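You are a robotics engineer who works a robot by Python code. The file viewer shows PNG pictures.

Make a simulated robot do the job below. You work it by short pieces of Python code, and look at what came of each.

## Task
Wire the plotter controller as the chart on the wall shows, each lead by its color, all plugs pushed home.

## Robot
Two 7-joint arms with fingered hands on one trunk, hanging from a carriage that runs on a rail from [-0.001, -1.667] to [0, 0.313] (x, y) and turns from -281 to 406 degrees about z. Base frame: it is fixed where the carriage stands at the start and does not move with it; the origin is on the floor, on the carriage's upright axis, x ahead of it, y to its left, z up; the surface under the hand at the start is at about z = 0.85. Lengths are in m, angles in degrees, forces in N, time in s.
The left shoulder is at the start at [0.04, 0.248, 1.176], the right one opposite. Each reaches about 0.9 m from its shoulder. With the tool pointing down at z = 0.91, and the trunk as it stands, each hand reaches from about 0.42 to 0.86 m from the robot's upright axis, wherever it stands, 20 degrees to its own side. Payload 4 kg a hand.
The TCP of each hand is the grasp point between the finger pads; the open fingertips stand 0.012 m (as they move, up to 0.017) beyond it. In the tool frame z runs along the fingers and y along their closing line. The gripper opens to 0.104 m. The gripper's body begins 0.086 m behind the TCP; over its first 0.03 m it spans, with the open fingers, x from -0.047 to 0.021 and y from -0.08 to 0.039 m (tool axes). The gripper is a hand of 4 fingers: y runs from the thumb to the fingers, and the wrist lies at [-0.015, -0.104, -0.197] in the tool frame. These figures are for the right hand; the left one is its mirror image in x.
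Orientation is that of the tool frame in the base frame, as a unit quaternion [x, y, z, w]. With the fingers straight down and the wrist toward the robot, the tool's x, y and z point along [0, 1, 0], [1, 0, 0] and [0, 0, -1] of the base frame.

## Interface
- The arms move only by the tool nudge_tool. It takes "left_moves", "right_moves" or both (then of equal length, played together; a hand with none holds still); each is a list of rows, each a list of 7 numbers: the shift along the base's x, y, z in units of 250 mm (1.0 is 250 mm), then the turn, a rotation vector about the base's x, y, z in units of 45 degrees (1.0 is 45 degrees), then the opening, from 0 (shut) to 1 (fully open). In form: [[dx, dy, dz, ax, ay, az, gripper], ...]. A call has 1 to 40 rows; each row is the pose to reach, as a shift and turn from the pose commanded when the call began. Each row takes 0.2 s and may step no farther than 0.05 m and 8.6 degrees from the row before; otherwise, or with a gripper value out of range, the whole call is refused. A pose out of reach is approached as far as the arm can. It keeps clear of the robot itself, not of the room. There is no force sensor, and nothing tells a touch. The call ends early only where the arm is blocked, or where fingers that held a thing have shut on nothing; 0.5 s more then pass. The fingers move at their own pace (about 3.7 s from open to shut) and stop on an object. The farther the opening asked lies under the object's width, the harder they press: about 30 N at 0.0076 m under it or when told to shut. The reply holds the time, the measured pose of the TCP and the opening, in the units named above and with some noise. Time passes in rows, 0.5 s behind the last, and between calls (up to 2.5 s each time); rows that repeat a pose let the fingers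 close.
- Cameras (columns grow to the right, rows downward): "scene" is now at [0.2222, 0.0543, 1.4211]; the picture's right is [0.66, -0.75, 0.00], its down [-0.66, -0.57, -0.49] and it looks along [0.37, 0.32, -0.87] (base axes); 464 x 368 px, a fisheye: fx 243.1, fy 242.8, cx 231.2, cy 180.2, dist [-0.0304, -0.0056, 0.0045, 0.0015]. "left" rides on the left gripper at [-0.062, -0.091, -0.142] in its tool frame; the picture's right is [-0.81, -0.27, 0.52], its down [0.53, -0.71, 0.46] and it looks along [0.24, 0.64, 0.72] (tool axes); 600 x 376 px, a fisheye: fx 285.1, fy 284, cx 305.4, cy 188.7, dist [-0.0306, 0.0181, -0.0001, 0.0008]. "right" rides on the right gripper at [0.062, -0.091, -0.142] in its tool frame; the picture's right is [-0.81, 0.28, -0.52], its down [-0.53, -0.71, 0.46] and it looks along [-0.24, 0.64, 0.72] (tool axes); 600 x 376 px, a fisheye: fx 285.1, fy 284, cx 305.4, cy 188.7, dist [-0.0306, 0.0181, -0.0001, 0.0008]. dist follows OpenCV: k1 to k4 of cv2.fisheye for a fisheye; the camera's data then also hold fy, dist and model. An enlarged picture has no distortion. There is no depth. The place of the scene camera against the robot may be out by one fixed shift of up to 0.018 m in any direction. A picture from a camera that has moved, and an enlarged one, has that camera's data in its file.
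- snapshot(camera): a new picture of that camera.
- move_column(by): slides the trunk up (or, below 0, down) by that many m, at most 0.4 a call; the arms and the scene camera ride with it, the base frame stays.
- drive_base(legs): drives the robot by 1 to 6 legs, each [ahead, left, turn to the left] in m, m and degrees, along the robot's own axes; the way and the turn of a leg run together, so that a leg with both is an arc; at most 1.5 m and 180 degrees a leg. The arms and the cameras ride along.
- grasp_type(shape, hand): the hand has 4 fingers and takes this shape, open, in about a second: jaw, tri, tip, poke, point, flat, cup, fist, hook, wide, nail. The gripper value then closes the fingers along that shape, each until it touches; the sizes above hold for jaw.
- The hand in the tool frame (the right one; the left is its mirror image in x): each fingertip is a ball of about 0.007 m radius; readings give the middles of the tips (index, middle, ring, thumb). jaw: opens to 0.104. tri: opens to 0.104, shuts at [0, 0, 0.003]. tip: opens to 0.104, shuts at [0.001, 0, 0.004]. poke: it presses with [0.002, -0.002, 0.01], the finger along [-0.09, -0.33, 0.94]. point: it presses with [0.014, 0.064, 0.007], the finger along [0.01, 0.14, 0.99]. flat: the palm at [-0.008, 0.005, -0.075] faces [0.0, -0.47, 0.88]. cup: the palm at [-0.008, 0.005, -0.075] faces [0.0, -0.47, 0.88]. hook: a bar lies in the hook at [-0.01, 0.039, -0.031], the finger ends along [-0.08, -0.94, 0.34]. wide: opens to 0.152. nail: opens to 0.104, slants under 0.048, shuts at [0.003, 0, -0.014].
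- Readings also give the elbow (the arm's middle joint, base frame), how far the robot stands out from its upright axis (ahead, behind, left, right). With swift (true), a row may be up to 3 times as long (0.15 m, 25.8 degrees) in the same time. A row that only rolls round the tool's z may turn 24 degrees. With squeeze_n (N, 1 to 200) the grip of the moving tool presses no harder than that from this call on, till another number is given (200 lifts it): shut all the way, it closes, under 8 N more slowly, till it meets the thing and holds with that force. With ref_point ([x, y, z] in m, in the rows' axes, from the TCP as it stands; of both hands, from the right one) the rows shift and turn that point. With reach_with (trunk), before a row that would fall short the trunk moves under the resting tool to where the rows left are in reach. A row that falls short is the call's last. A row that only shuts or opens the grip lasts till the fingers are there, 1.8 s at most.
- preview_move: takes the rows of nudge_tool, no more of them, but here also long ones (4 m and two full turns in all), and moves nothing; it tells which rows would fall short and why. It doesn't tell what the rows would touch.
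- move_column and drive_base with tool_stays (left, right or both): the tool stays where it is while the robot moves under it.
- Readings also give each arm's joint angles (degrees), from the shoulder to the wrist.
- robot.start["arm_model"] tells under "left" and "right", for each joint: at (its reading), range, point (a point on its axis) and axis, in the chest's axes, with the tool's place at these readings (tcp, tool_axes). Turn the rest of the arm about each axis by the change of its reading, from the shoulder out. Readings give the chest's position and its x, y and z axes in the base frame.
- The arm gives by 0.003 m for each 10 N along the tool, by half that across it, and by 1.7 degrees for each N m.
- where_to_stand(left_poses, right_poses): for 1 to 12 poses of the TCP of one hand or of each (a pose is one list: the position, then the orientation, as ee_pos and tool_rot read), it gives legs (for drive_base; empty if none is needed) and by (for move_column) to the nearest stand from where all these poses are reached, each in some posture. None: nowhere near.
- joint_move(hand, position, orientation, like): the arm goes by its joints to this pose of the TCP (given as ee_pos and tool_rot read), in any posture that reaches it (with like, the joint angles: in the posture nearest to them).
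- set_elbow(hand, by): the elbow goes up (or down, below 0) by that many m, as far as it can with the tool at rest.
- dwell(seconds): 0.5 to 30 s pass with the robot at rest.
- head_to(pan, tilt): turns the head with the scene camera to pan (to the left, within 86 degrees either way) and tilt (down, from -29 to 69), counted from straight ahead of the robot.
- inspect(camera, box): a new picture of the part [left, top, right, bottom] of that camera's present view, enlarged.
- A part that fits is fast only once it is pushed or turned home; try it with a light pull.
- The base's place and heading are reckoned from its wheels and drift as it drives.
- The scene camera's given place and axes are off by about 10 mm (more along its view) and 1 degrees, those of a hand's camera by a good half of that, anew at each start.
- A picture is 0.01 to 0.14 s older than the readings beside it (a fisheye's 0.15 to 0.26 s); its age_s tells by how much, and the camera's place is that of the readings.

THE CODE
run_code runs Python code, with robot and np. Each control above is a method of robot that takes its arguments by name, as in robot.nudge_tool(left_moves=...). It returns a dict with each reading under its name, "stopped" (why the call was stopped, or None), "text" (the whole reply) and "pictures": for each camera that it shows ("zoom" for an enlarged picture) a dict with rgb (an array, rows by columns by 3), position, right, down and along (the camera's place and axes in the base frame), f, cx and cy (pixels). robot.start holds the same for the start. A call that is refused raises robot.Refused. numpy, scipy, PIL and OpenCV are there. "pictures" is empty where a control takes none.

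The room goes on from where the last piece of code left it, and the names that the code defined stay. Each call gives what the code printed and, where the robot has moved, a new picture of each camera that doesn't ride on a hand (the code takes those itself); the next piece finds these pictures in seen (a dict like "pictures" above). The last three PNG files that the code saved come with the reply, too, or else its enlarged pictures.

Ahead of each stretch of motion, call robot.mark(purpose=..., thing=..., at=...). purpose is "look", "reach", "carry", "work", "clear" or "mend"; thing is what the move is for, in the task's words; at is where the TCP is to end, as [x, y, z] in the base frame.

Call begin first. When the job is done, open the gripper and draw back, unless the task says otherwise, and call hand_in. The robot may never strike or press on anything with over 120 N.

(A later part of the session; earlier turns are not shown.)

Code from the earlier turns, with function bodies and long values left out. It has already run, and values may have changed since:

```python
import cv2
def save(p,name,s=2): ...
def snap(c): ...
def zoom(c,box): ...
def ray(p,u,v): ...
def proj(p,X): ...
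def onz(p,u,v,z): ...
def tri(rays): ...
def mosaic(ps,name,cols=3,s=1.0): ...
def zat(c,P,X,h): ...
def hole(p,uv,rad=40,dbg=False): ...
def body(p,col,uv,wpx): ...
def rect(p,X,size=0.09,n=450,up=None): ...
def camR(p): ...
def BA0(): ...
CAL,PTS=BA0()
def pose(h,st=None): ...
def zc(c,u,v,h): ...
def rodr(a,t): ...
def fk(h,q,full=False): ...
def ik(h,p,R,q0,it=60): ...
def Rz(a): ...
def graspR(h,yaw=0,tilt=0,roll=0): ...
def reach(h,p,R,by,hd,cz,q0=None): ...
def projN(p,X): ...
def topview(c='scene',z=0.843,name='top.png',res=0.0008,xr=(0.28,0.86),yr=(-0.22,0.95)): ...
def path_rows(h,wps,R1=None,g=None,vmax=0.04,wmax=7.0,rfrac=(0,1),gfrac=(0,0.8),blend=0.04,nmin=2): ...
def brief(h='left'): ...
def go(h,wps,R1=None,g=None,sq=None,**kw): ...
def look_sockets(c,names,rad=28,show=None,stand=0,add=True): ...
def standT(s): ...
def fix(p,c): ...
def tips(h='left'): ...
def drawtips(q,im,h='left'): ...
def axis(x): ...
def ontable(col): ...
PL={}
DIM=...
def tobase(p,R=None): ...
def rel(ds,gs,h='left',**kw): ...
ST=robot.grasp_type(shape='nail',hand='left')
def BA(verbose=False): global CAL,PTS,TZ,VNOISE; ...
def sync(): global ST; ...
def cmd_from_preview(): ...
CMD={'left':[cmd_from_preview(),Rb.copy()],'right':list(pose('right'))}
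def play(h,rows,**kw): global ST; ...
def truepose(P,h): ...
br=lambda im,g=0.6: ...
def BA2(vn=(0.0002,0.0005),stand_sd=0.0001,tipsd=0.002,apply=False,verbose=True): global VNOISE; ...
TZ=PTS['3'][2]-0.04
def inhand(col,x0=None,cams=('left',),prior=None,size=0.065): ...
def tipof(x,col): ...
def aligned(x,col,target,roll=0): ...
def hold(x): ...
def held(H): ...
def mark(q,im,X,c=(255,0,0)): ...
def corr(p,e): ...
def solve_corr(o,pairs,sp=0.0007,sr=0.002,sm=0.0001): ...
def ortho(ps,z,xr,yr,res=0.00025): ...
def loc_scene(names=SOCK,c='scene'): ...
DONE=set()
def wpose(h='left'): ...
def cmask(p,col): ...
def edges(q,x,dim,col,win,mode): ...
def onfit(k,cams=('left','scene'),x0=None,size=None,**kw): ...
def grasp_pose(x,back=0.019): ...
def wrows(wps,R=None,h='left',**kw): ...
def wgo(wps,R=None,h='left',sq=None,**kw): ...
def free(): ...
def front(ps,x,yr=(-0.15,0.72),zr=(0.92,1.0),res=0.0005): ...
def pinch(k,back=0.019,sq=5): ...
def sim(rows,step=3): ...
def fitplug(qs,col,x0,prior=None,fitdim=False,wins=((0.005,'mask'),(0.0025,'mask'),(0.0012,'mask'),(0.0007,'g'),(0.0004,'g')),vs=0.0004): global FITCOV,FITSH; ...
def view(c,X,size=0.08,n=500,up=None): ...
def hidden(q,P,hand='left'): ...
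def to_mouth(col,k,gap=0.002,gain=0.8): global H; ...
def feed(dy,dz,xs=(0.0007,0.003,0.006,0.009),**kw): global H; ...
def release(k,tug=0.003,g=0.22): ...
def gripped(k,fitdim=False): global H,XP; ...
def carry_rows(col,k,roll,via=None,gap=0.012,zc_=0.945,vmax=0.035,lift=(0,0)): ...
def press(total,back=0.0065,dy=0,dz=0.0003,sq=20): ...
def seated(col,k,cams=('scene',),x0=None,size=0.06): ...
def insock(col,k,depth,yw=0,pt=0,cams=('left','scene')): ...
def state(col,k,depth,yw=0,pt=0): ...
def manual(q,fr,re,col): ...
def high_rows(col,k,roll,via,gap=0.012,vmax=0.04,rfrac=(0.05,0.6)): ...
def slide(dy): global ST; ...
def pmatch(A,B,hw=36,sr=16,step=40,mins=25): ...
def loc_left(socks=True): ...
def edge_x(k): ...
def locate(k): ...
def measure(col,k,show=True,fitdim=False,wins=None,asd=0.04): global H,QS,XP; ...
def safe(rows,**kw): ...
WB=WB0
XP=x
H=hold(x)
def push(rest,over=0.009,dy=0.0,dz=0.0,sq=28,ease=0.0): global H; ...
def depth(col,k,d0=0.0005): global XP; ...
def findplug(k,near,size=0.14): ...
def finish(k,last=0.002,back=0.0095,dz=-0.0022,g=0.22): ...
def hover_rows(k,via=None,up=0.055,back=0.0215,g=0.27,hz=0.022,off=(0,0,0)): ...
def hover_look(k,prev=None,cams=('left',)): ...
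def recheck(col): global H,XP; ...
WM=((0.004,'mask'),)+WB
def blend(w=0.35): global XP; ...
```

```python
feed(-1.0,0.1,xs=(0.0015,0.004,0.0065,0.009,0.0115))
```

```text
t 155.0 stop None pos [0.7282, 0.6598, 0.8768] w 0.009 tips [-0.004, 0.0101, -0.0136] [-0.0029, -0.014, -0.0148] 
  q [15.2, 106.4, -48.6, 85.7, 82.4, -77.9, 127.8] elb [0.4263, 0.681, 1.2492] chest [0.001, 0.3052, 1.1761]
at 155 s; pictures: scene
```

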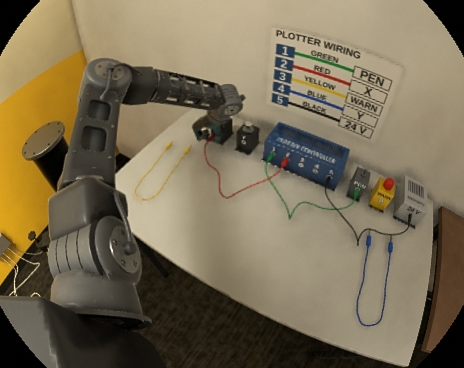

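```python
x=measure('red','X',wins=WM)
```

```text
loc scene [-0.0816  0.0919  0.037   0.1618  0.1943  0.0195] {'Y': 0.01, '3': 0.02, '4': 0.02, 'WARN': 0.01}
loc left: nothing
edge [0.7783 0.7782 0.7782 0.7782 0.7782]
red front [0.7537 0.6622 0.8918] yaw,pitch [ 0.9 -1.1] sd [0.1 0.2 0.3] [0.5 0.9] edges [49, 28] shift mm [[0.35, 0.05], [0.05, -0.07]] 
in hand (array([-0.0248, -0.0022, -0.0144]), array([-0.9997, -0.0168,  0.0158])) change mm [-0.2248  0.6852 -0.9829] 
TIP-SOCKET mm [ 7.3387  0.4372 -0.1693] pred [ 7.1354 -0.4936 -1.2188] FRONT-SOCKET [-22.5526  -0.0259   0.3815] lag [-1.9971 -2.7805  1.058 ]
m.png tile 640 640
at 155 s; pictures: m.png
```

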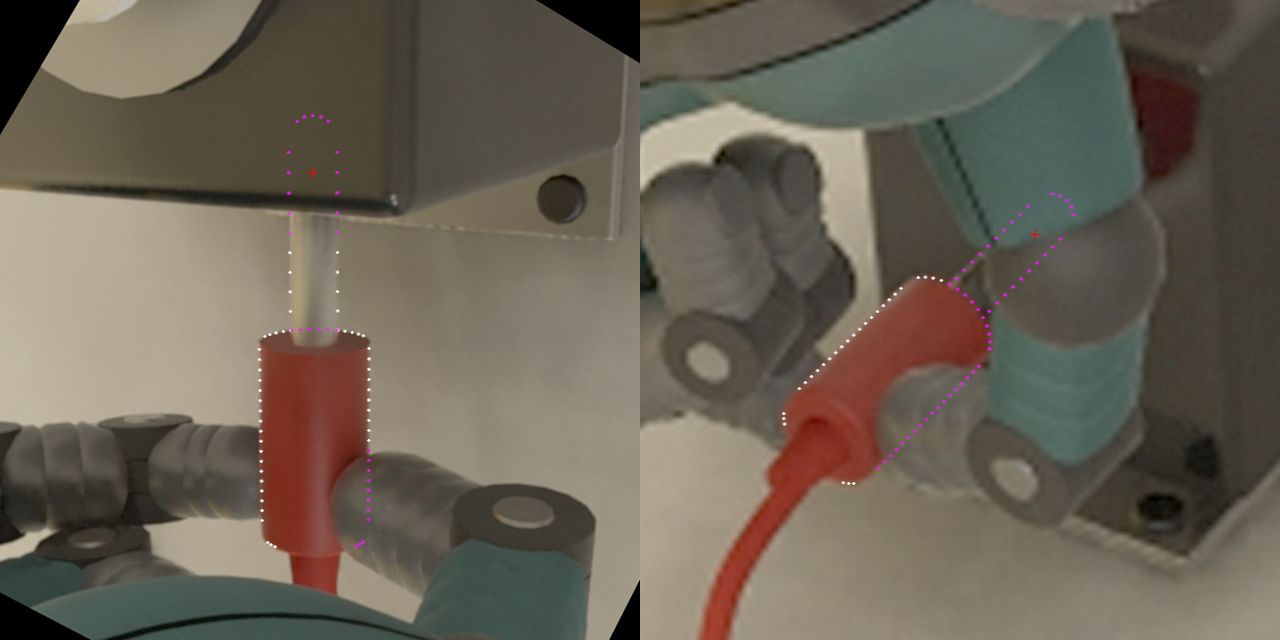

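```python
push(0.023,over=0.010)
```

```text
t 157.4 stop None pos [0.7548, 0.6619, 0.8756] w 0.0074 tips [-0.0027, 0.0098, -0.0133] [0.0009, -0.0127, -0.015] 
  q [14.7, 100.5, -42.7, 77.9, 78.3, -82.0, 123.6] elb [0.4365, 0.6772, 1.2155] chest [-0.0013, 0.3055, 1.1762]
at 157 s; pictures: scene
```

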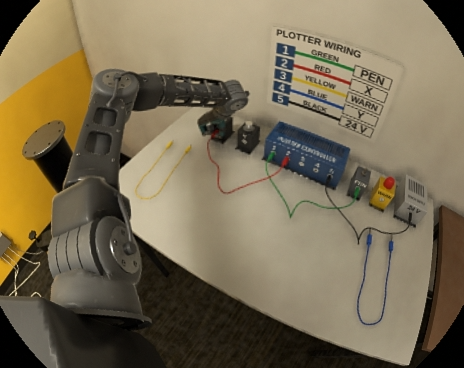

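```python
def seated(col,k,cams=('scene',),x0=None,size=0.06):
    S=PTS[k];x0=np.r_[S,0,0] if x0 is None else x0;qs=[view(c,S-[0.012,0,0],size,600) for c in cams];D0=list(DIM[col]);DIM[col]=D0[:3]+[0.02]
    x,t,d=fitplug(qs,col,x0,lambda x:np.r_[(x[1:3]-S[1:3])/0.0002,x[3:]/0.02],wins=WB[1:] if col in('black',) else ((0.004,'mask'),(0.0015,'mask'),(0.0007,'g'),(0.0004,'g')),vs=0.00012);DIM[col]=D0
    print('SEAT',k,(x[:3]-S)*1000);return [br(i) for i in t],qs
locate('X');print('tcp',wpose()[0],'lag',(CMD['left'][0]-wpose()[0])*1000)
mosaic(sum([seated(*a)[0] for a in (('red','X'),('red','2'),('green','1'))],[]),'m.png',s=0.9);_=topview(z=TZ+0.004)
```

```text
loc scene [-0.068   0.0734  0.0477  0.2379  0.0844  0.0722] {'Y': 0.01, '3': 0.01, '4': 0.01, 'WARN': 0.01}
loc left: nothing
edge [0.7777 0.7777 0.7777 0.7774 0.7774]
tcp [0.7544 0.6631 0.876 ] lag [ 5.4102 -4.1497  4.5286]
red front [0.7783 0.6622 0.8914] yaw,pitch [-0.   0.5] sd [0.4 0.2 0.2] [0.7 0.9] edges [20] shift mm [[0.01, 0.01]] 
SEAT X [ 2.0623 -0.045  -0.0307]
red front [0.7763 0.3923 0.8914] yaw,pitch [ 0.1 -0.2] sd [0.3 0.1 0.2] [0.3 0.9] edges [56] shift mm [[-0.02, -0.02]] 
SEAT 2 [-0.0789  0.0564  0.0394]
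green front [0.7763 0.4423 0.8914] yaw,pitch [-0.3  0.1] sd [0.3 0.1 0.2] [0.4 0.9] edges [56] shift mm [[-0.03, -0.02]] 
SEAT 1 [-0.0145  0.0895  0.0301]
m.png tile 540 540
at 157 s; pictures: m.png, top.png
```

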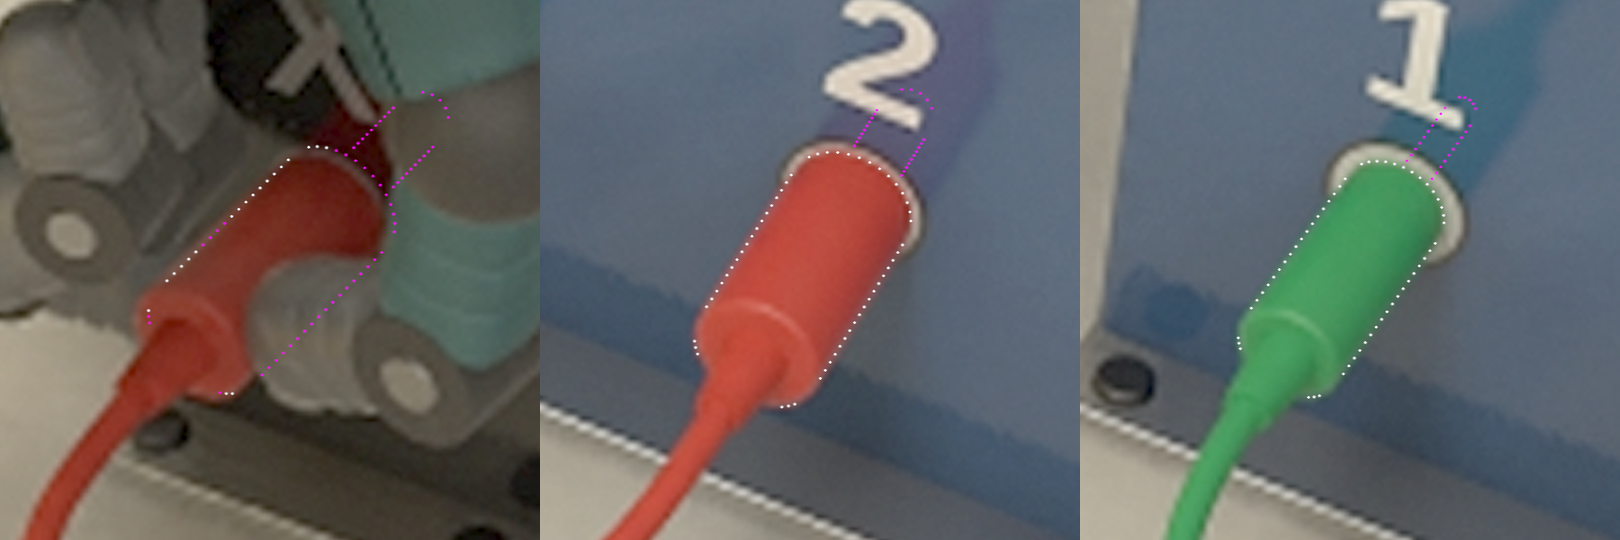

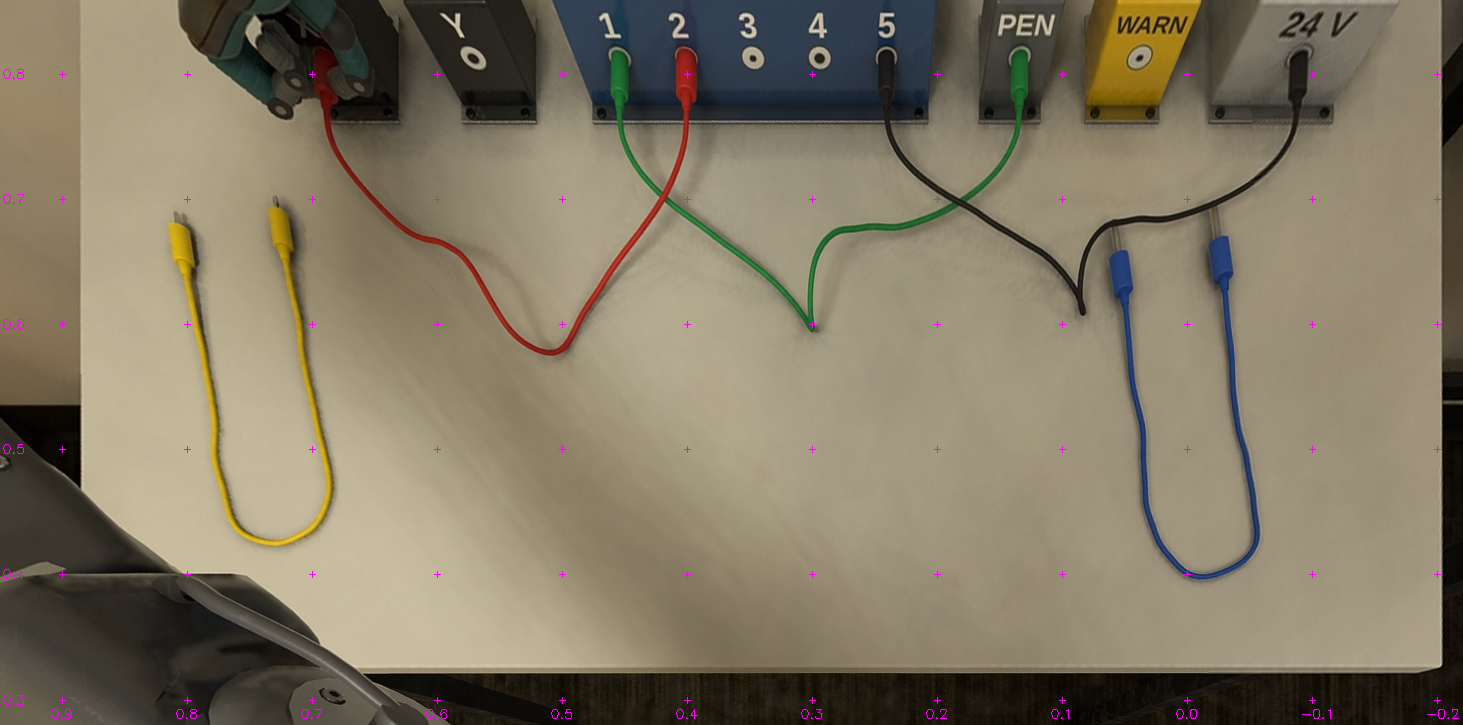

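```python
q0=ST['left_joint angles']
for P_ in ([0.62,0.76,0.845],[0.62,0.68,0.845]):
  for by in (0.08,0.2):
    for yw in (50,75,100,120):
        q=q0
        for y_ in np.linspace(0,yw,4): q,e,m=reach('left',P_,graspR('left',y_),by,-44.5,1.176,q)
        print(P_[1],by,yw,q.round(0),round(e*1000,1),round(m),(Rz(-44.5)@fk('left',q,True)[2][3]+[0,by,1.176]).round(2))
for yw in (60,85,110):
    rows=wrows([[0.7,0.7,0.95],[0.62,0.76+0.2,0.87]],graspR('left',yw),wmax=8);print(yw,robot.preview_move(left_moves=rows)['text'].split('\n')[0])
```

```text
0.76 0.08 50 [-15.  85. -42.  14. 109. -83. 109.] 0.0 12 [0.43 0.45 1.12]
0.76 0.08 75 [-27.  82.  -7.  13.  93. -96. 129.] 35.9 11 [0.43 0.45 1.12]
0.76 0.08 100 [  33.   87. -131.   15.  164.  -96.  144.] 103.9 0 [0.43 0.46 1.13]
0.76 0.08 120 [  24.   86. -134.   10.  164. -103.  157.] 118.9 0 [0.43 0.46 1.13]
0.76 0.2 50 [ 13. 108. -76.  64. 114. -75. 138.] 0.0 34 [0.42 0.58 1.25]
0.76 0.2 75 [ 13.  99. -73.  45. 123. -90. 148.] 0.0 24 [0.43 0.58 1.2 ]
0.76 0.2 100 [  15.   81.  -44.   11.  103. -110.  155.] 1.3 5 [0.45 0.55 1.11]
0.76 0.2 120 [  -4.   81.  -18.   10.  106. -112.  172.] 16.1 0 [0.44 0.56 1.11]
0.68 0.08 50 [ 19. 104. -83.  55. 114. -76. 131.] 0.0 39 [0.42 0.47 1.22]
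0.68 0.08 75 [  9.  91. -69.  28. 122. -94. 138.] 0.0 21 [0.44 0.45 1.16]
0.68 0.08 100 [   5.   80.  -17.    8.   83. -110.  151.] 22.4 5 [0.45 0.43 1.11]
0.68 0.08 120 [  -9.   81.  -13.    7.  103. -111.  169.] 37.2 3 [0.44 0.44 1.11]
0.68 0.2 50 [ -0. 113. -62.  78. 116. -74. 149.] 0.0 23 [0.43 0.56 1.28]
0.68 0.2 75 [ -3. 107. -59.  64. 129. -85. 160.] 0.0 12 [0.44 0.56 1.25]
0.68 0.2 100 [ -0. 102. -61.  52. 141. -93. 172.] 4.5 0 [0.44 0.57 1.22]
0.68 0.2 120 [ -2. 100. -64.  45. 155. -95. 172.] 63.5 0 [0.44 0.57 1.2 ]
60 every row is in reach
85 left hand would fall short: row 11, 12, 13, 14 (row 11: the arm is stretched; short by 0.009 m and 2.0 degrees; no clear posture reaches the last pose from here; it does with the tool turned by [19.0, -23.0, 0.0] degrees about the base axes; with reach_with the robot looks for a place from which the rows are in reach)
110 left hand would fall short: row 13, 14, 15, 16, 17, 18 (row 13: the arm is stretched; short by 0.017 m and 5.0 degrees; no clear posture reaches the last pose from here; with reach_with the robot looks for a place from which the rows are in reach)
at 157 s; pictures: scene
```

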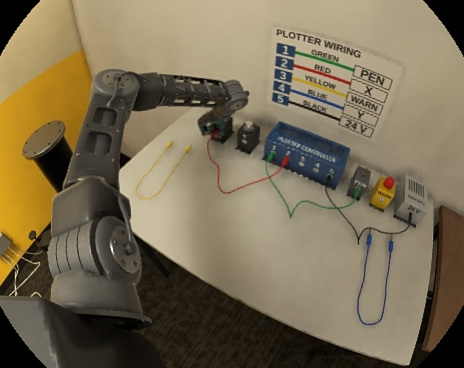

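```python
t=findplug('yellow0',np.array([0.661,0.804]),0.1)+findplug('yellow1',np.array([0.674,0.7245]),0.1);mosaic([br(i) for i in t],'n.png')
finish('X',last=0,back=0.0095)
rows,p=hover_rows('yellow0',g=0.25,up=0.045);robot.mark(purpose='reach',thing='yellow lead, first plug',at=p.round(3).tolist());safe(rows)
```

```text
yellow front [0.6749 0.8049 0.8576] yaw,pitch [ 9.6 -0.1] sd [0.6 0.7 0.5] [0.4 0.5] edges [81] shift mm [[0.0, 0.0]] 
yellow front [0.6874 0.726  0.8575] yaw,pitch [9.9 0. ] sd [0.7 0.6 0.5] [0.4 0.5] edges [81] shift mm [[0.01, 0.03]] 
n.png tile 480 480
t 158.3 stop None pos [0.7534, 0.6614, 0.8775] w 0.0068 tips [-0.003, 0.0103, -0.013] [-0.0019, -0.0124, -0.0149] 
  q [14.8, 102.0, -44.3, 79.7, 79.3, -80.5, 124.7] elb [0.4365, 0.6734, 1.2235] chest [-0.0001, 0.3056, 1.1762]
t 159.6 stop None pos [0.753, 0.662, 0.8778] w 0.0242 tips [-0.0017, 0.0184, -0.0137] [-0.0028, -0.0184, -0.0155] 
  q [14.8, 101.9, -44.0, 79.5, 79.3, -80.7, 124.3] elb [0.4371, 0.6779, 1.2255] chest [0.0003, 0.3055, 1.1763]
9 every row is in reach
t 161.8 stop None pos [0.6493, 0.8025, 0.8648] w 0.0254 tips [-0.0026, 0.0204, -0.0143] [-0.002, -0.0213, -0.0151] 
  q [19.9, 117.7, -74.2, 89.5, 87.6, -62.8, 129.3] elb [0.3885, 0.6949, 1.2951] chest [0.0003, 0.3055, 1.1763]
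at 162 s; pictures: scene, n.png
```

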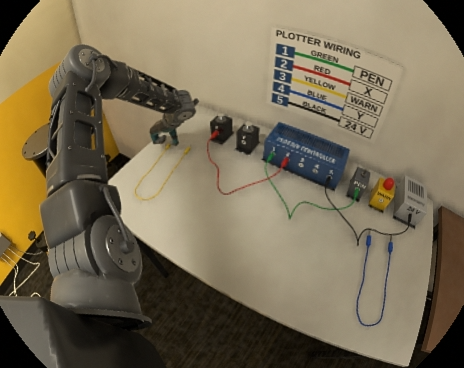

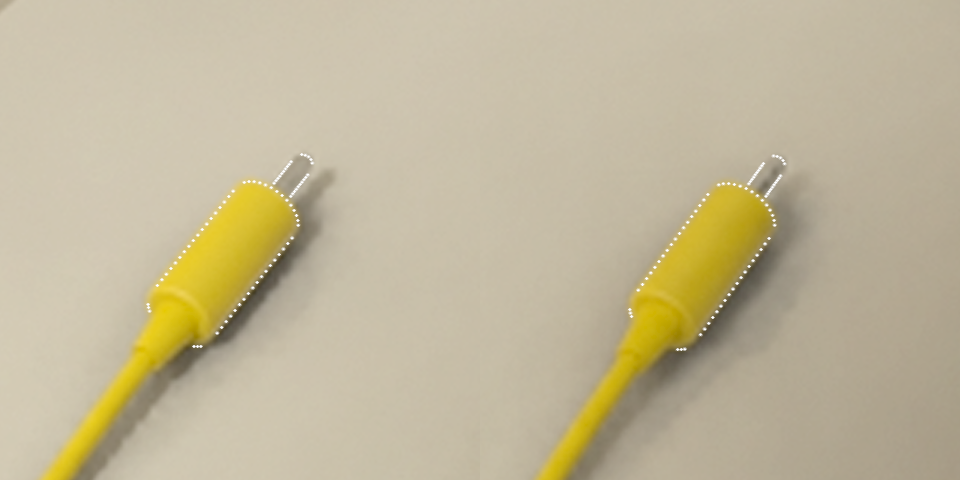

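```python
hover_look('yellow0',('red','X'))
```

```text
loc scene [-0.1401  0.0173  0.0604  0.1819  0.3483  0.0168] {'Y': 0.0, '3': 0.01, '4': 0.01, 'WARN': 0.01}
red front [0.7763 0.6623 0.8915] yaw,pitch [ 0.2 -0.5] sd [0.3 0.2 0.2] [0.6 0.8] edges [56] shift mm [[-0.02, -0.03]] 
SEAT X [0.0864 0.0654 0.0871]
yellow front [0.6745 0.8054 0.8573] yaw,pitch [9.1 0.5] sd [0.4 0.4 0.3] [0.3 0.5] edges [68] shift mm [[0.15, 0.05]] 
m.png tile 480 480
[0.6502 0.803  0.8657] [0.6507 0.8025 0.8446]
at 162 s; pictures: m.png
```

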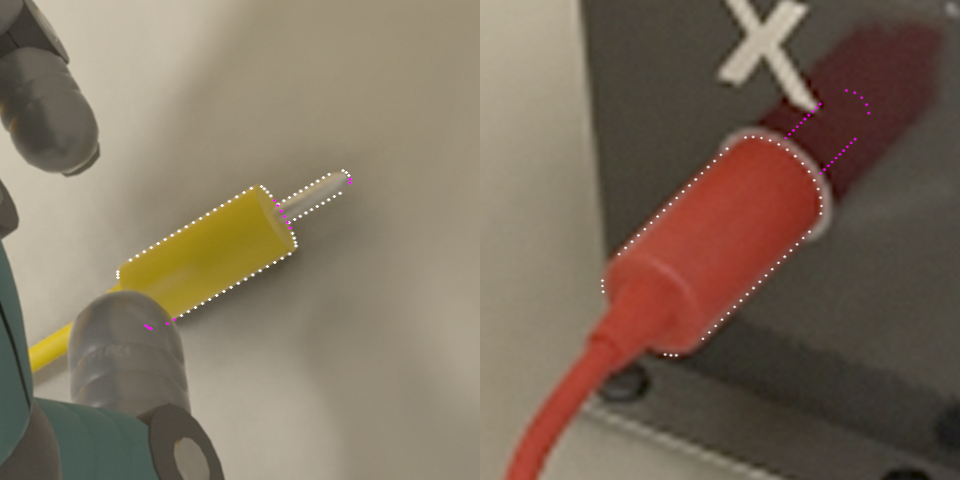

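```python
def pinch(k,back=0.0215,sq=5,dz=0.0):
    p,R=grasp_pose(PL[k],back);p=p+[0,0,dz];h=wpose()[0][2]-p[2]
    rows=wrows([p+[0,0,min(0.014,h*0.7)],p],R,vmax=0.008,nmin=4,blend=0.005,rfrac=(0,0.5));rows+=[rows[-1][:6]+[0.0]]
    play('left',rows,squeeze_n=sq)
pinch('yellow0',dz=-0.0006)
```

```text
t 164.4 stop None pos [0.6506, 0.8023, 0.8434] w 0.0072 tips [-0.0032, 0.0081, -0.0147] [-0.0024, -0.0138, -0.0148] 
  q [19.2, 115.0, -74.9, 88.0, 86.4, -61.7, 130.8] elb [0.3982, 0.6946, 1.2853] chest [0.0004, 0.3056, 1.1763]
at 164 s; pictures: scene
```

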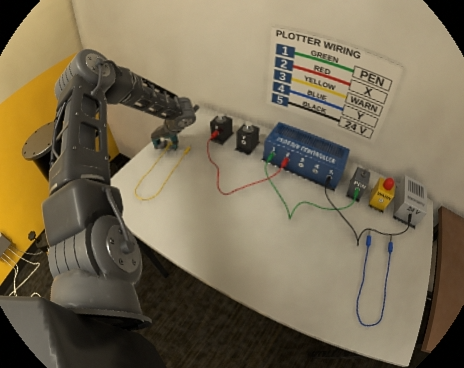

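```python
x=gripped('yellow0')
p,R=aligned(XP,'yellow',PTS['3']-[0.012,0,0],-7);p0=wpose()[0]
rows=wrows([p0+[0,0,0.07],[0.58,0.68,0.99],[0.58,0.52,0.99]],R,vmax=0.035,blend=0.06,rfrac=(0.12,1),wmax=8);print(len(rows),robot.preview_move(left_moves=rows)['text'])
```

```text
yellow front [0.6766 0.8032 0.8584] yaw,pitch [8.2 0.3] sd [0.4 0.4 0.4] [0.5 0.7] edges [61] shift mm [[-0.25, -0.26]] 
in hand (array([-0.0248, -0.0038, -0.0149]), array([-0.9997, -0.0252, -0.0054]))
m.png tile 640 640
15 every row is in reach
left fingertips at the last pose, as now bent (base frame): [[0.582, 0.529, 1.002], [0.571, 0.521, 1.042], [0.554, 0.519, 1.05], [0.582, 0.507, 1.006]]
at 164 s; pictures: scene, m.png
```

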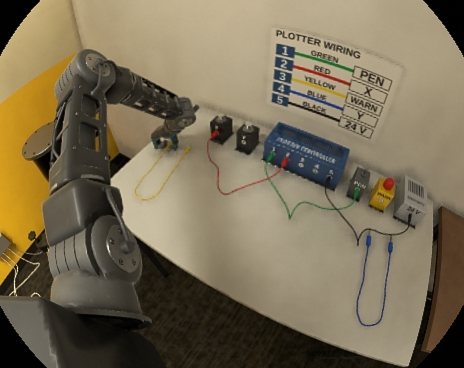

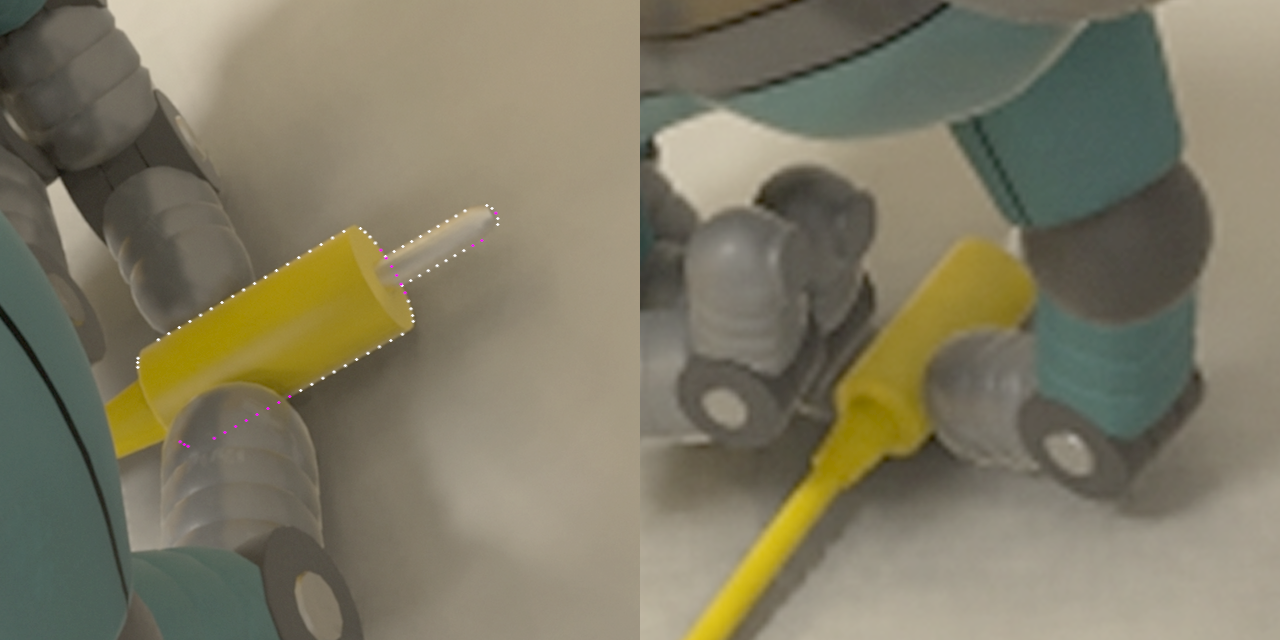

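```python
robot.mark(purpose='carry',thing='yellow lead, first plug to controller socket 3',at=p.round(3).tolist())
play('left',rows,squeeze_n=9);slide(-0.16)
```

```text
t 167.7 stop None pos [0.5791, 0.5189, 0.99] w 0.0054 tips [-0.0054, 0.0079, -0.0138] [-0.0033, -0.0132, -0.016] 
  q [21.1, 127.7, -38.9, 125.2, 98.1, -87.0, 149.6] elb [0.358, 0.6772, 1.3573] chest [0.0003, 0.3055, 1.1761]
t 169.6 stop None pos [0.5795, 0.3604, 0.9901] w 0.0053 tips [-0.0054, 0.0079, -0.0138] [-0.0033, -0.0132, -0.016] 
  q [21.2, 127.8, -38.9, 125.2, 98.2, -87.0, 149.4] elb [0.3588, 0.5168, 1.355] chest [-0.0004, 0.1452, 1.1756]
[0.7143, -0.6999, -0.0002]
at 170 s; pictures: scene
```

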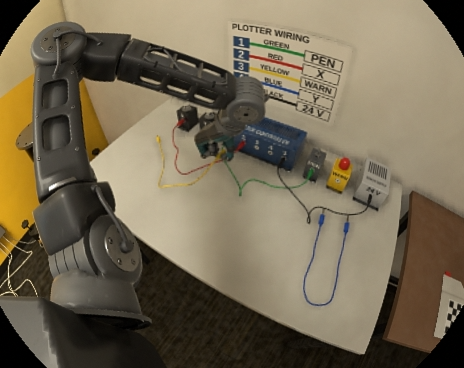

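```python
mosaic([recheck('yellow')],'n.png')
p,R=aligned(XP,'yellow',PTS['3']-[0.013,0,0]);safe(wrows([p+[-0.03,0,0.05],p-[0.012,0,0],p],R,vmax=0.03,blend=0.035))
```

```text
yellow front [0.6042 0.359  1.0041] yaw,pitch [-2.1  1.5] sd [0.4 0.4 0.4] [0.4 0.9] edges [64] shift mm [[0.27, -0.17]] 
(array([-0.0248, -0.0038, -0.0149]), array([-0.9997, -0.0252, -0.0054])) (array([-0.0248, -0.0039, -0.0139]), array([-0.9975, -0.065 , -0.0269]))
n.png tile 640 640
9 every row is in reach
t 172.0 stop None pos [0.7244, 0.3434, 0.8782] w 0.0051 tips [-0.0054, 0.0079, -0.0138] [-0.0038, -0.0132, -0.0141] 
  q [-34.2, 103.9, 9.3, 88.1, 85.6, -90.0, 141.9] elb [0.4748, 0.4698, 1.2261] chest [0.0011, 0.1453, 1.176]
at 172 s; pictures: scene, n.png
```

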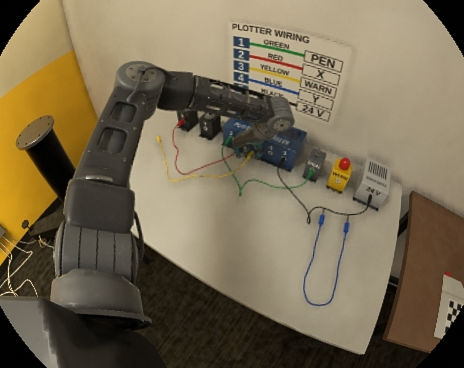

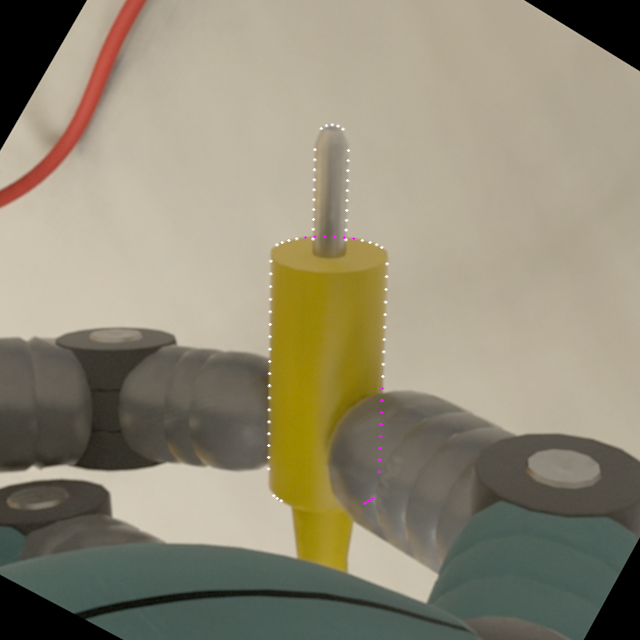

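```python
x=measure('yellow','3',wins=WM)
```

```text
loc scene [ 0.0835  0.0066 -0.022   0.0968 -0.2718  0.1378] {'Y': 0.01, '4': 0.01, 'WARN': 0.01}
loc left [-2.4262 -1.069   1.3173  0.1806  2.6223  0.5452] 74 0 res 0.04674516010235809
yellow front [0.7488 0.3434 0.8915] yaw,pitch [0.4 0.6] sd [0.1 0.1 0.2] [0.3 0.6] edges [64, 53] shift mm [[0.05, 0.01], [-0.02, -0.06]] 
in hand (array([-0.0248, -0.0032, -0.0129]), array([-0.9972, -0.0629, -0.0416])) change mm [-0.036   0.6835  0.9478] 
TIP-SOCKET mm [-13.7626   1.2757   0.1909] pred [-13.7219   0.658    1.0157] FRONT-SOCKET [-27.5616   1.191    0.054 ] lag [-2.9718 -4.5079 -0.7822]
m.png tile 640 640
at 172 s; pictures: m.png
```

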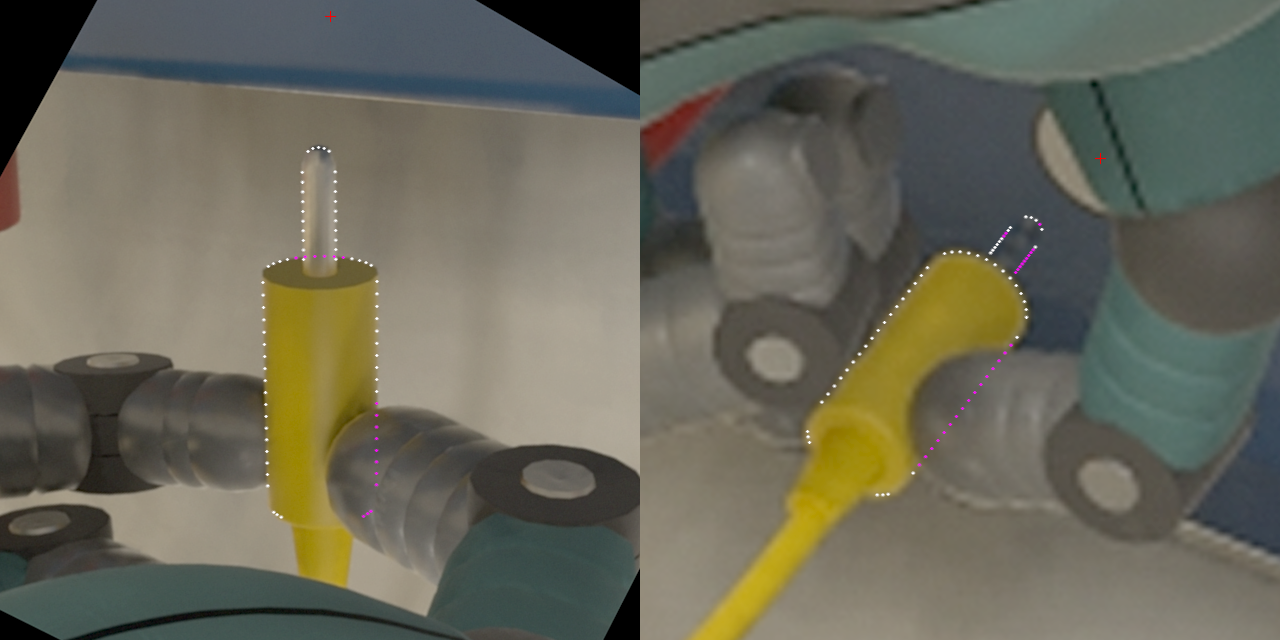

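```python
to_mouth('yellow','3',gap=0.0025,gain=0.5)
```

```text
shift [11.2018 -1.1554  0.0036]
t 173.0 stop None pos [0.7353, 0.3405, 0.8808] w 0.0051 tips [-0.0054, 0.0079, -0.0138] [-0.0038, -0.0132, -0.0141] 
  q [-38.2, 106.3, 11.5, 85.1, 88.1, -88.2, 139.9] elb [0.478, 0.4584, 1.2326] chest [0.0011, 0.1453, 1.176]
at 173 s; pictures: scene
```

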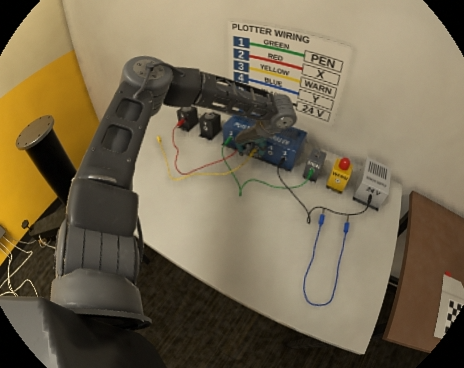

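```python
x=measure('yellow','3',wins=WM,asd=0.02)
```

```text
loc scene [ 0.0512 -0.0006 -0.0192  0.0682 -0.1403  0.0578] {'Y': 0.0, '4': 0.01, 'WARN': 0.01}
loc left [-1.2237 -2.1752  0.0609 -1.8187  1.5077  1.1211] 74 0 res 0.019995479849062577
yellow front [0.7615 0.3407 0.8918] yaw,pitch [-0.   0.5] sd [0.2 0.1 0.2] [0.3 0.7] edges [30, 62] shift mm [[0.0, 0.04], [0.05, -0.06]] 
in hand (array([-0.0253, -0.0038, -0.0138]), array([-0.9972, -0.0607, -0.0444])) change mm [-0.5185 -0.6037 -0.831 ] 
TIP-SOCKET mm [-1.0734 -1.568   0.5143] pred [-1.6561 -1.1385 -0.3954] FRONT-SOCKET [-14.8729  -1.562    0.3971] lag [-3.8301 -3.5453 -0.3427]
m.png tile 640 640
at 173 s; pictures: m.png
```

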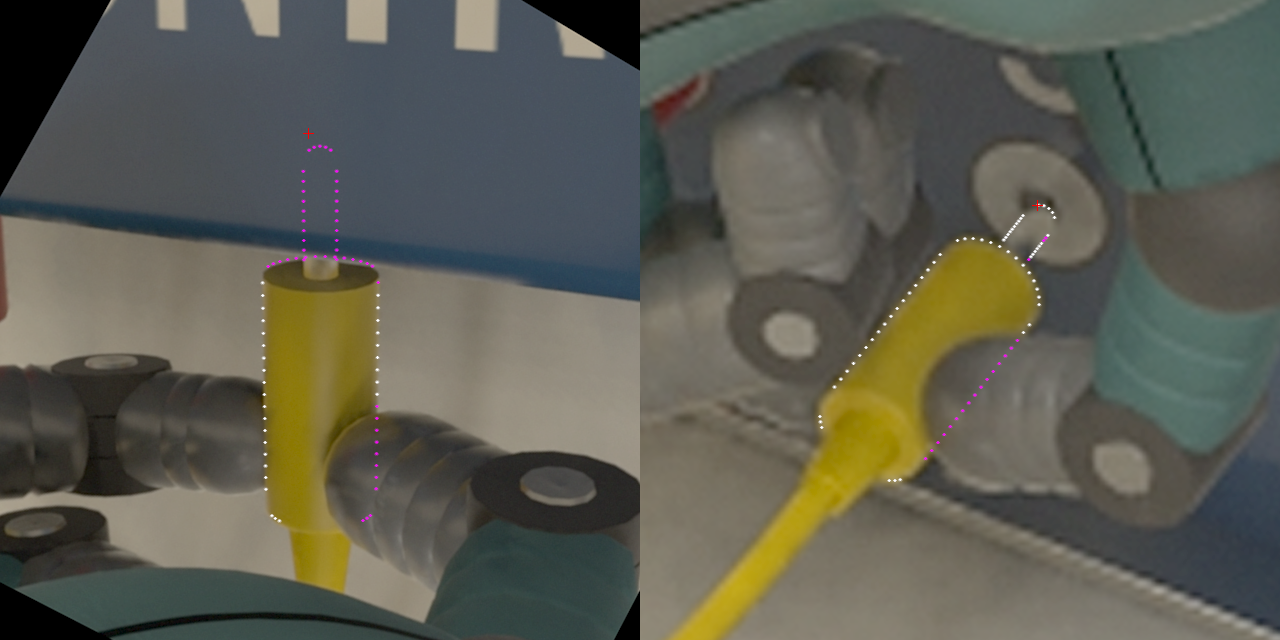

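```python
feed(1.5,-0.2,xs=(0.0,0.0012,0.0035,0.0065))
```

```text
t 174.1 stop None pos [0.7411, 0.3411, 0.8761] w 0.0051 tips [-0.0051, 0.0093, -0.013] [-0.0038, -0.0132, -0.0141] 
  q [-40.2, 107.2, 12.3, 83.5, 89.1, -87.2, 139.0] elb [0.4833, 0.4502, 1.2356] chest [-0.0011, 0.145, 1.1765]
at 174 s; pictures: scene
```

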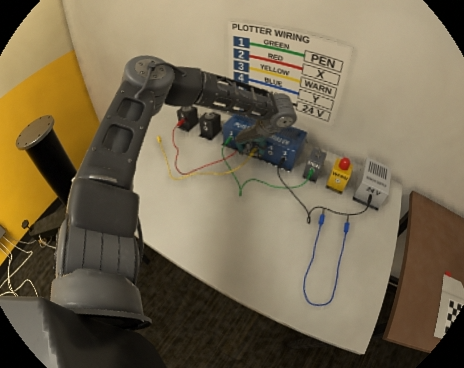

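```python
x=measure('yellow','3',wins=WM)
```

```text
loc scene [ 0.2553 -0.0991 -0.088   0.3074 -0.7365  0.1619] {'Y': 0.03, '4': 0.07, 'WARN': 0.04}
loc left [-2.7416 -1.9823  0.0591 -0.2823  3.5665 -1.0242] 70 0 res 0.024097218113482487
yellow front [0.7652 0.3422 0.8913] yaw,pitch [-0.3  1.9] sd [0.2 0.2 0.3] [0.5 1.1] edges [22, 60] shift mm [[0.04, 0.02], [0.0, -0.05]] 
in hand (array([-0.0249, -0.0036, -0.014 ]), array([-0.995 , -0.0688, -0.0727])) change mm [ 0.4426  0.2185 -0.2476] 
TIP-SOCKET mm [ 2.5659 -0.159   0.3736] pred [ 3.0183 -0.3204 -0.2676] FRONT-SOCKET [-11.2262  -0.0959  -0.0887] lag [-1.3675 -3.2555  0.0754]
m.png tile 640 640
at 174 s; pictures: m.png
```

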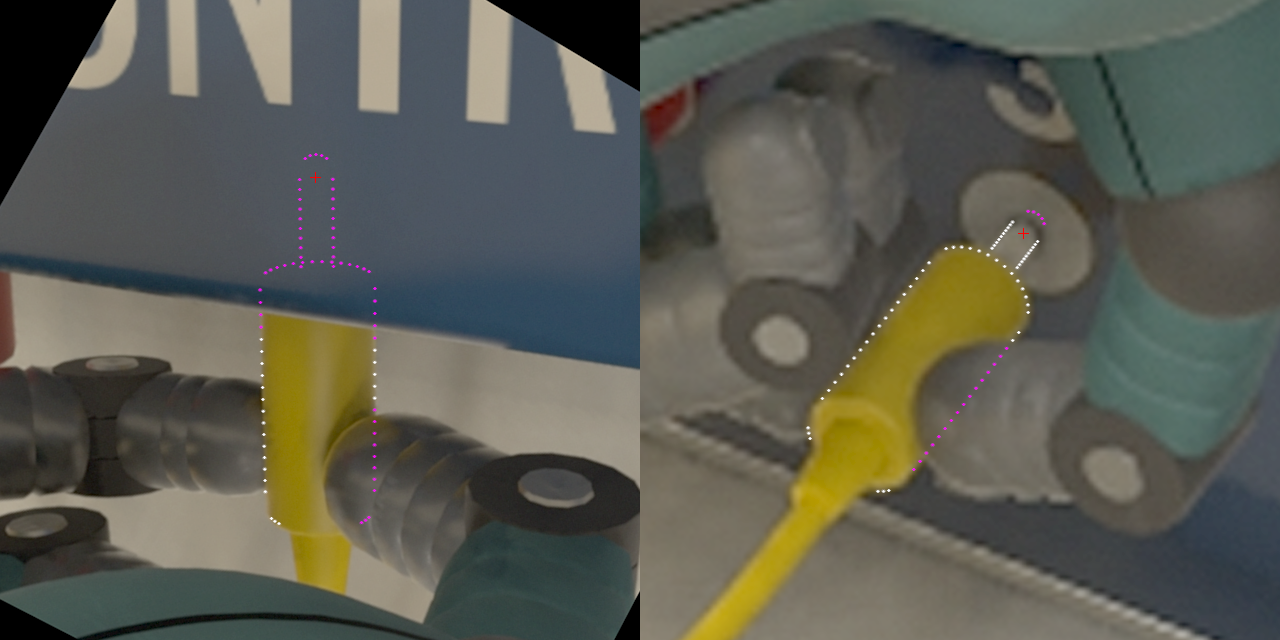

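```python
import inspect as _i
push(0.0116, over=0.008, dz=0.0005)
```

```text
t 175.8 stop None pos [0.7529, 0.3419, 0.8777] w 0.005 tips [-0.0036, 0.0092, -0.0126] [-0.0007, -0.0109, -0.0162] 
  q [-45.1, 110.2, 14.7, 78.9, 92.1, -85.6, 136.6] elb [0.4899, 0.4382, 1.2382] chest [-0.0036, 0.1455, 1.1763]
at 176 s; pictures: scene
```

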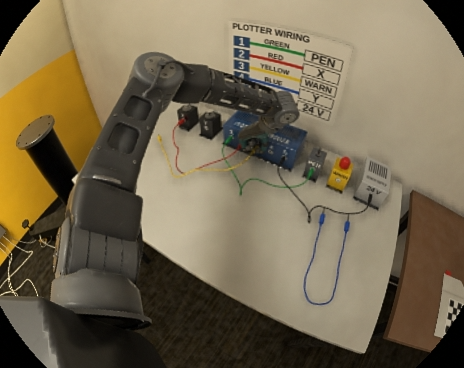

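```python
locate('3');t,qs=seated('yellow','3',cams=('left','scene'));mosaic(t,'m.png');print((CMD['left'][0]-wpose()[0])*1000)
```

```text
loc scene [ 0.4639 -0.1869 -0.177   0.0954 -1.261   0.0048] {'Y': 0.04, '4': 0.13, 'WARN': 0.07}
loc left [-0.2646 -0.6716  2.4233 -2.0478  1.0248  0.4221] 68 0 res 0.08021512062101896
yellow front [0.7767 0.342  0.8914] yaw,pitch [-0.6 -0.7] sd [0.2 0.1 0.2] [0.4 0.7] edges [5, 38] shift mm [[-0.08, -0.09], [0.16, 0.08]] 
SEAT 3 [ 0.2751 -0.2286  0.0281]
m.png tile 600 600
[ 4.3542 -3.6862  2.8124]
at 176 s; pictures: m.png
```

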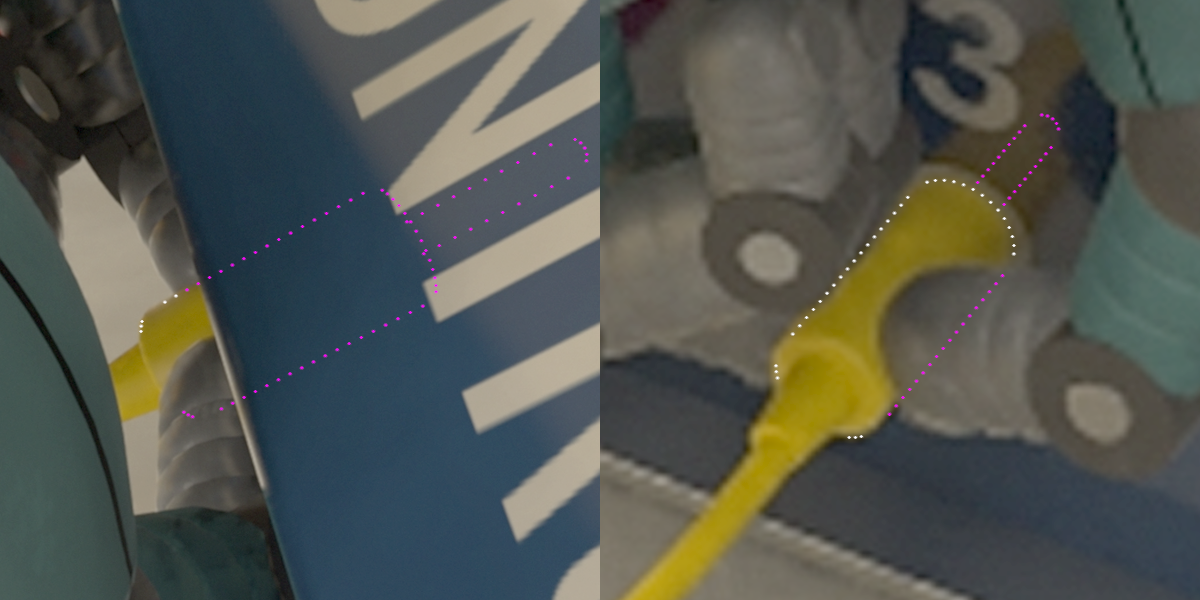

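```python
back=0.008
rel([[-back*0.4,0.001,-0.0011],[-back*0.75,0.0018,-0.0022],[-back,0.0018,-0.0022]],0.0)
print((CMD['left'][0]-wpose()[0])*1000)
robot.mark(purpose='clear',thing='plug in socket 3',at=(pose('left')[0]+[-0.01,0,0.045]).round(3).tolist())
rel([[0,0,0]],0.21);sync();DONE.add('3')
```

```text
t 176.8 stop None pos [0.7519, 0.3427, 0.8769] w 0.0049 tips [-0.0036, 0.0092, -0.0126] [-0.0022, -0.0118, -0.0161] 
  q [-43.4, 109.1, 13.9, 80.4, 90.9, -85.8, 137.4] elb [0.4878, 0.4411, 1.2353] chest [0.0002, 0.1457, 1.1757]
[-1.6555 -1.1496 -0.5138]
t 178.0 stop None pos [0.7552, 0.3394, 0.8802] w 0.0231 tips [-0.0034, 0.0177, -0.0136] [-0.0024, -0.0188, -0.0153] 
  q [-43.9, 109.6, 14.2, 80.0, 91.2, -85.8, 137.2] elb [0.4896, 0.4401, 1.2418] chest [-0.0008, 0.1441, 1.1764]
at 178 s; pictures: scene
```

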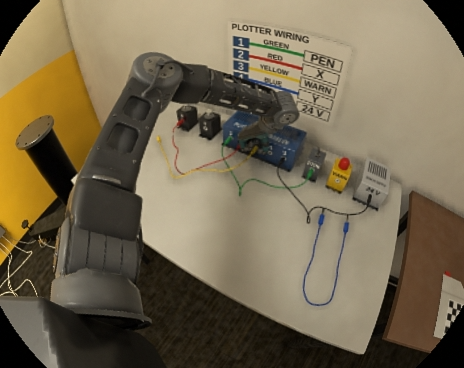

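```python
sync();loc_scene(free());t,qs=seated('yellow','3')
near=onz(fix(snap('scene'),'scene'),159,139,TZ+0.007)[:2];print(near)
t2=findplug('yellow1',near);mosaic(t+[cv2.resize(br(i),(600,600)) for i in t2],'m.png');topview(z=TZ+0.004);print(PL['yellow1'],np.degrees(PL['yellow1'][3]))
```

```text
loc scene [-0.0245 -0.0072  0.0155  0.0696  0.0385 -0.0008] {'Y': 0.0, 'WARN': 0.0}
yellow front [0.7767 0.3422 0.8914] yaw,pitch [-0.2  0.3] sd [0.3 0.1 0.2] [0.5 0.9] edges [37] shift mm [[0.03, 0.02]] 
SEAT 3 [ 0.2605 -0.0827 -0.0422]
[0.6718 0.7048]
yellow front [0.6791 0.715  0.8577] yaw,pitch [53.8 -0.2] sd [0.7 0.8 0.5] [0.2 0.5] edges [81] shift mm [[-0.01, -0.03]] 
m.png tile 600 600
[ 0.6791  0.715   0.8577  0.9387 -0.0036] 53.78370301181038
at 178 s; pictures: m.png, top.png
```

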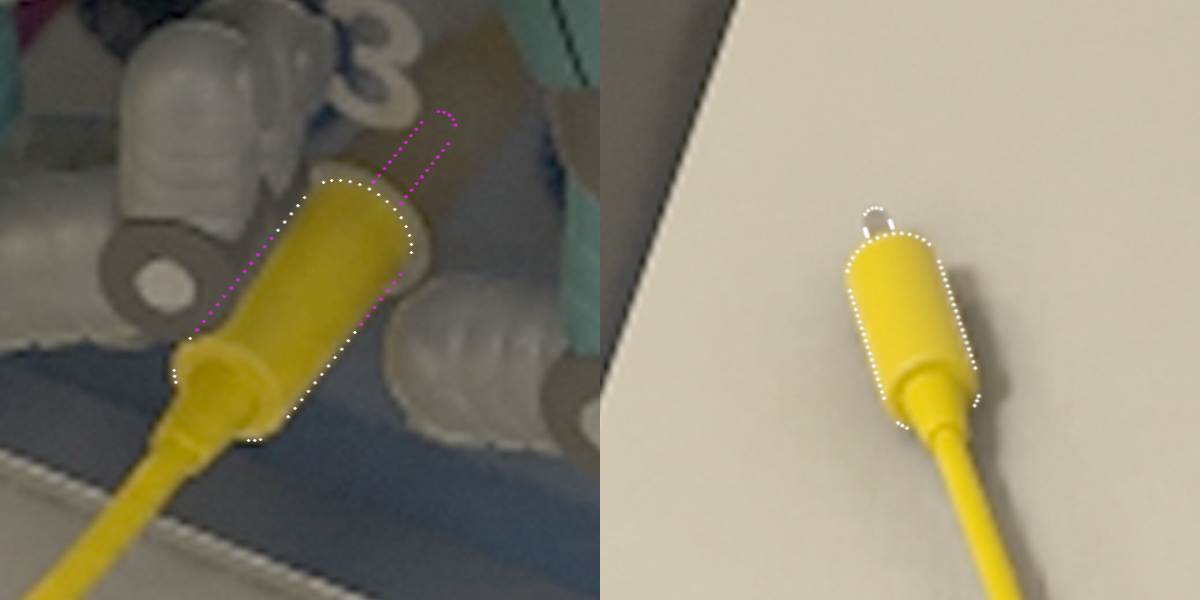

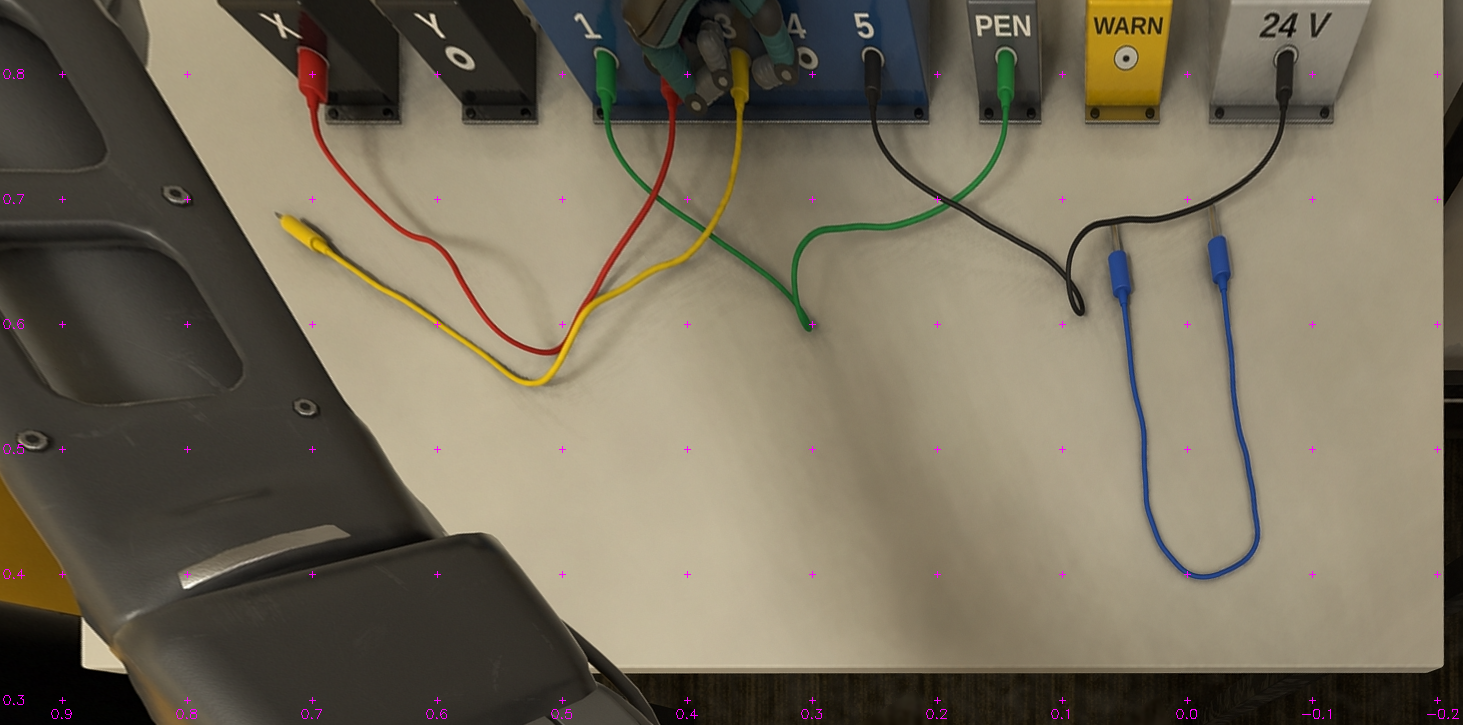

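```python
rows,p=hover_rows('yellow1',via=[[0.70,0.42,0.965]],g=0.25); print(p,len(rows)); print(robot.preview_move(left_moves=rows)['text']); print(DIM)
```

```text
[0.6641 0.6962 0.8446] 20
every row is in reach
left fingertips at the last pose, as now bent (base frame): [[0.65, 0.712, 0.877], [0.661, 0.69, 0.912], [0.654, 0.675, 0.919], [0.679, 0.69, 0.878]]
{'green': [0.00621, 0.02735, 0.00175, 0.0138], 'yellow': [0.00621, 0.02735, 0.00175, 0.0138], 'black': [0.00607, 0.0274, 0.00277, 0.00944], 'red': [0.00737, 0.02735, 0.00315, 0.0299], 'blue': [0.00737, 0.02735, 0.00315, 0.0299]}
at 178 s; pictures: scene
```

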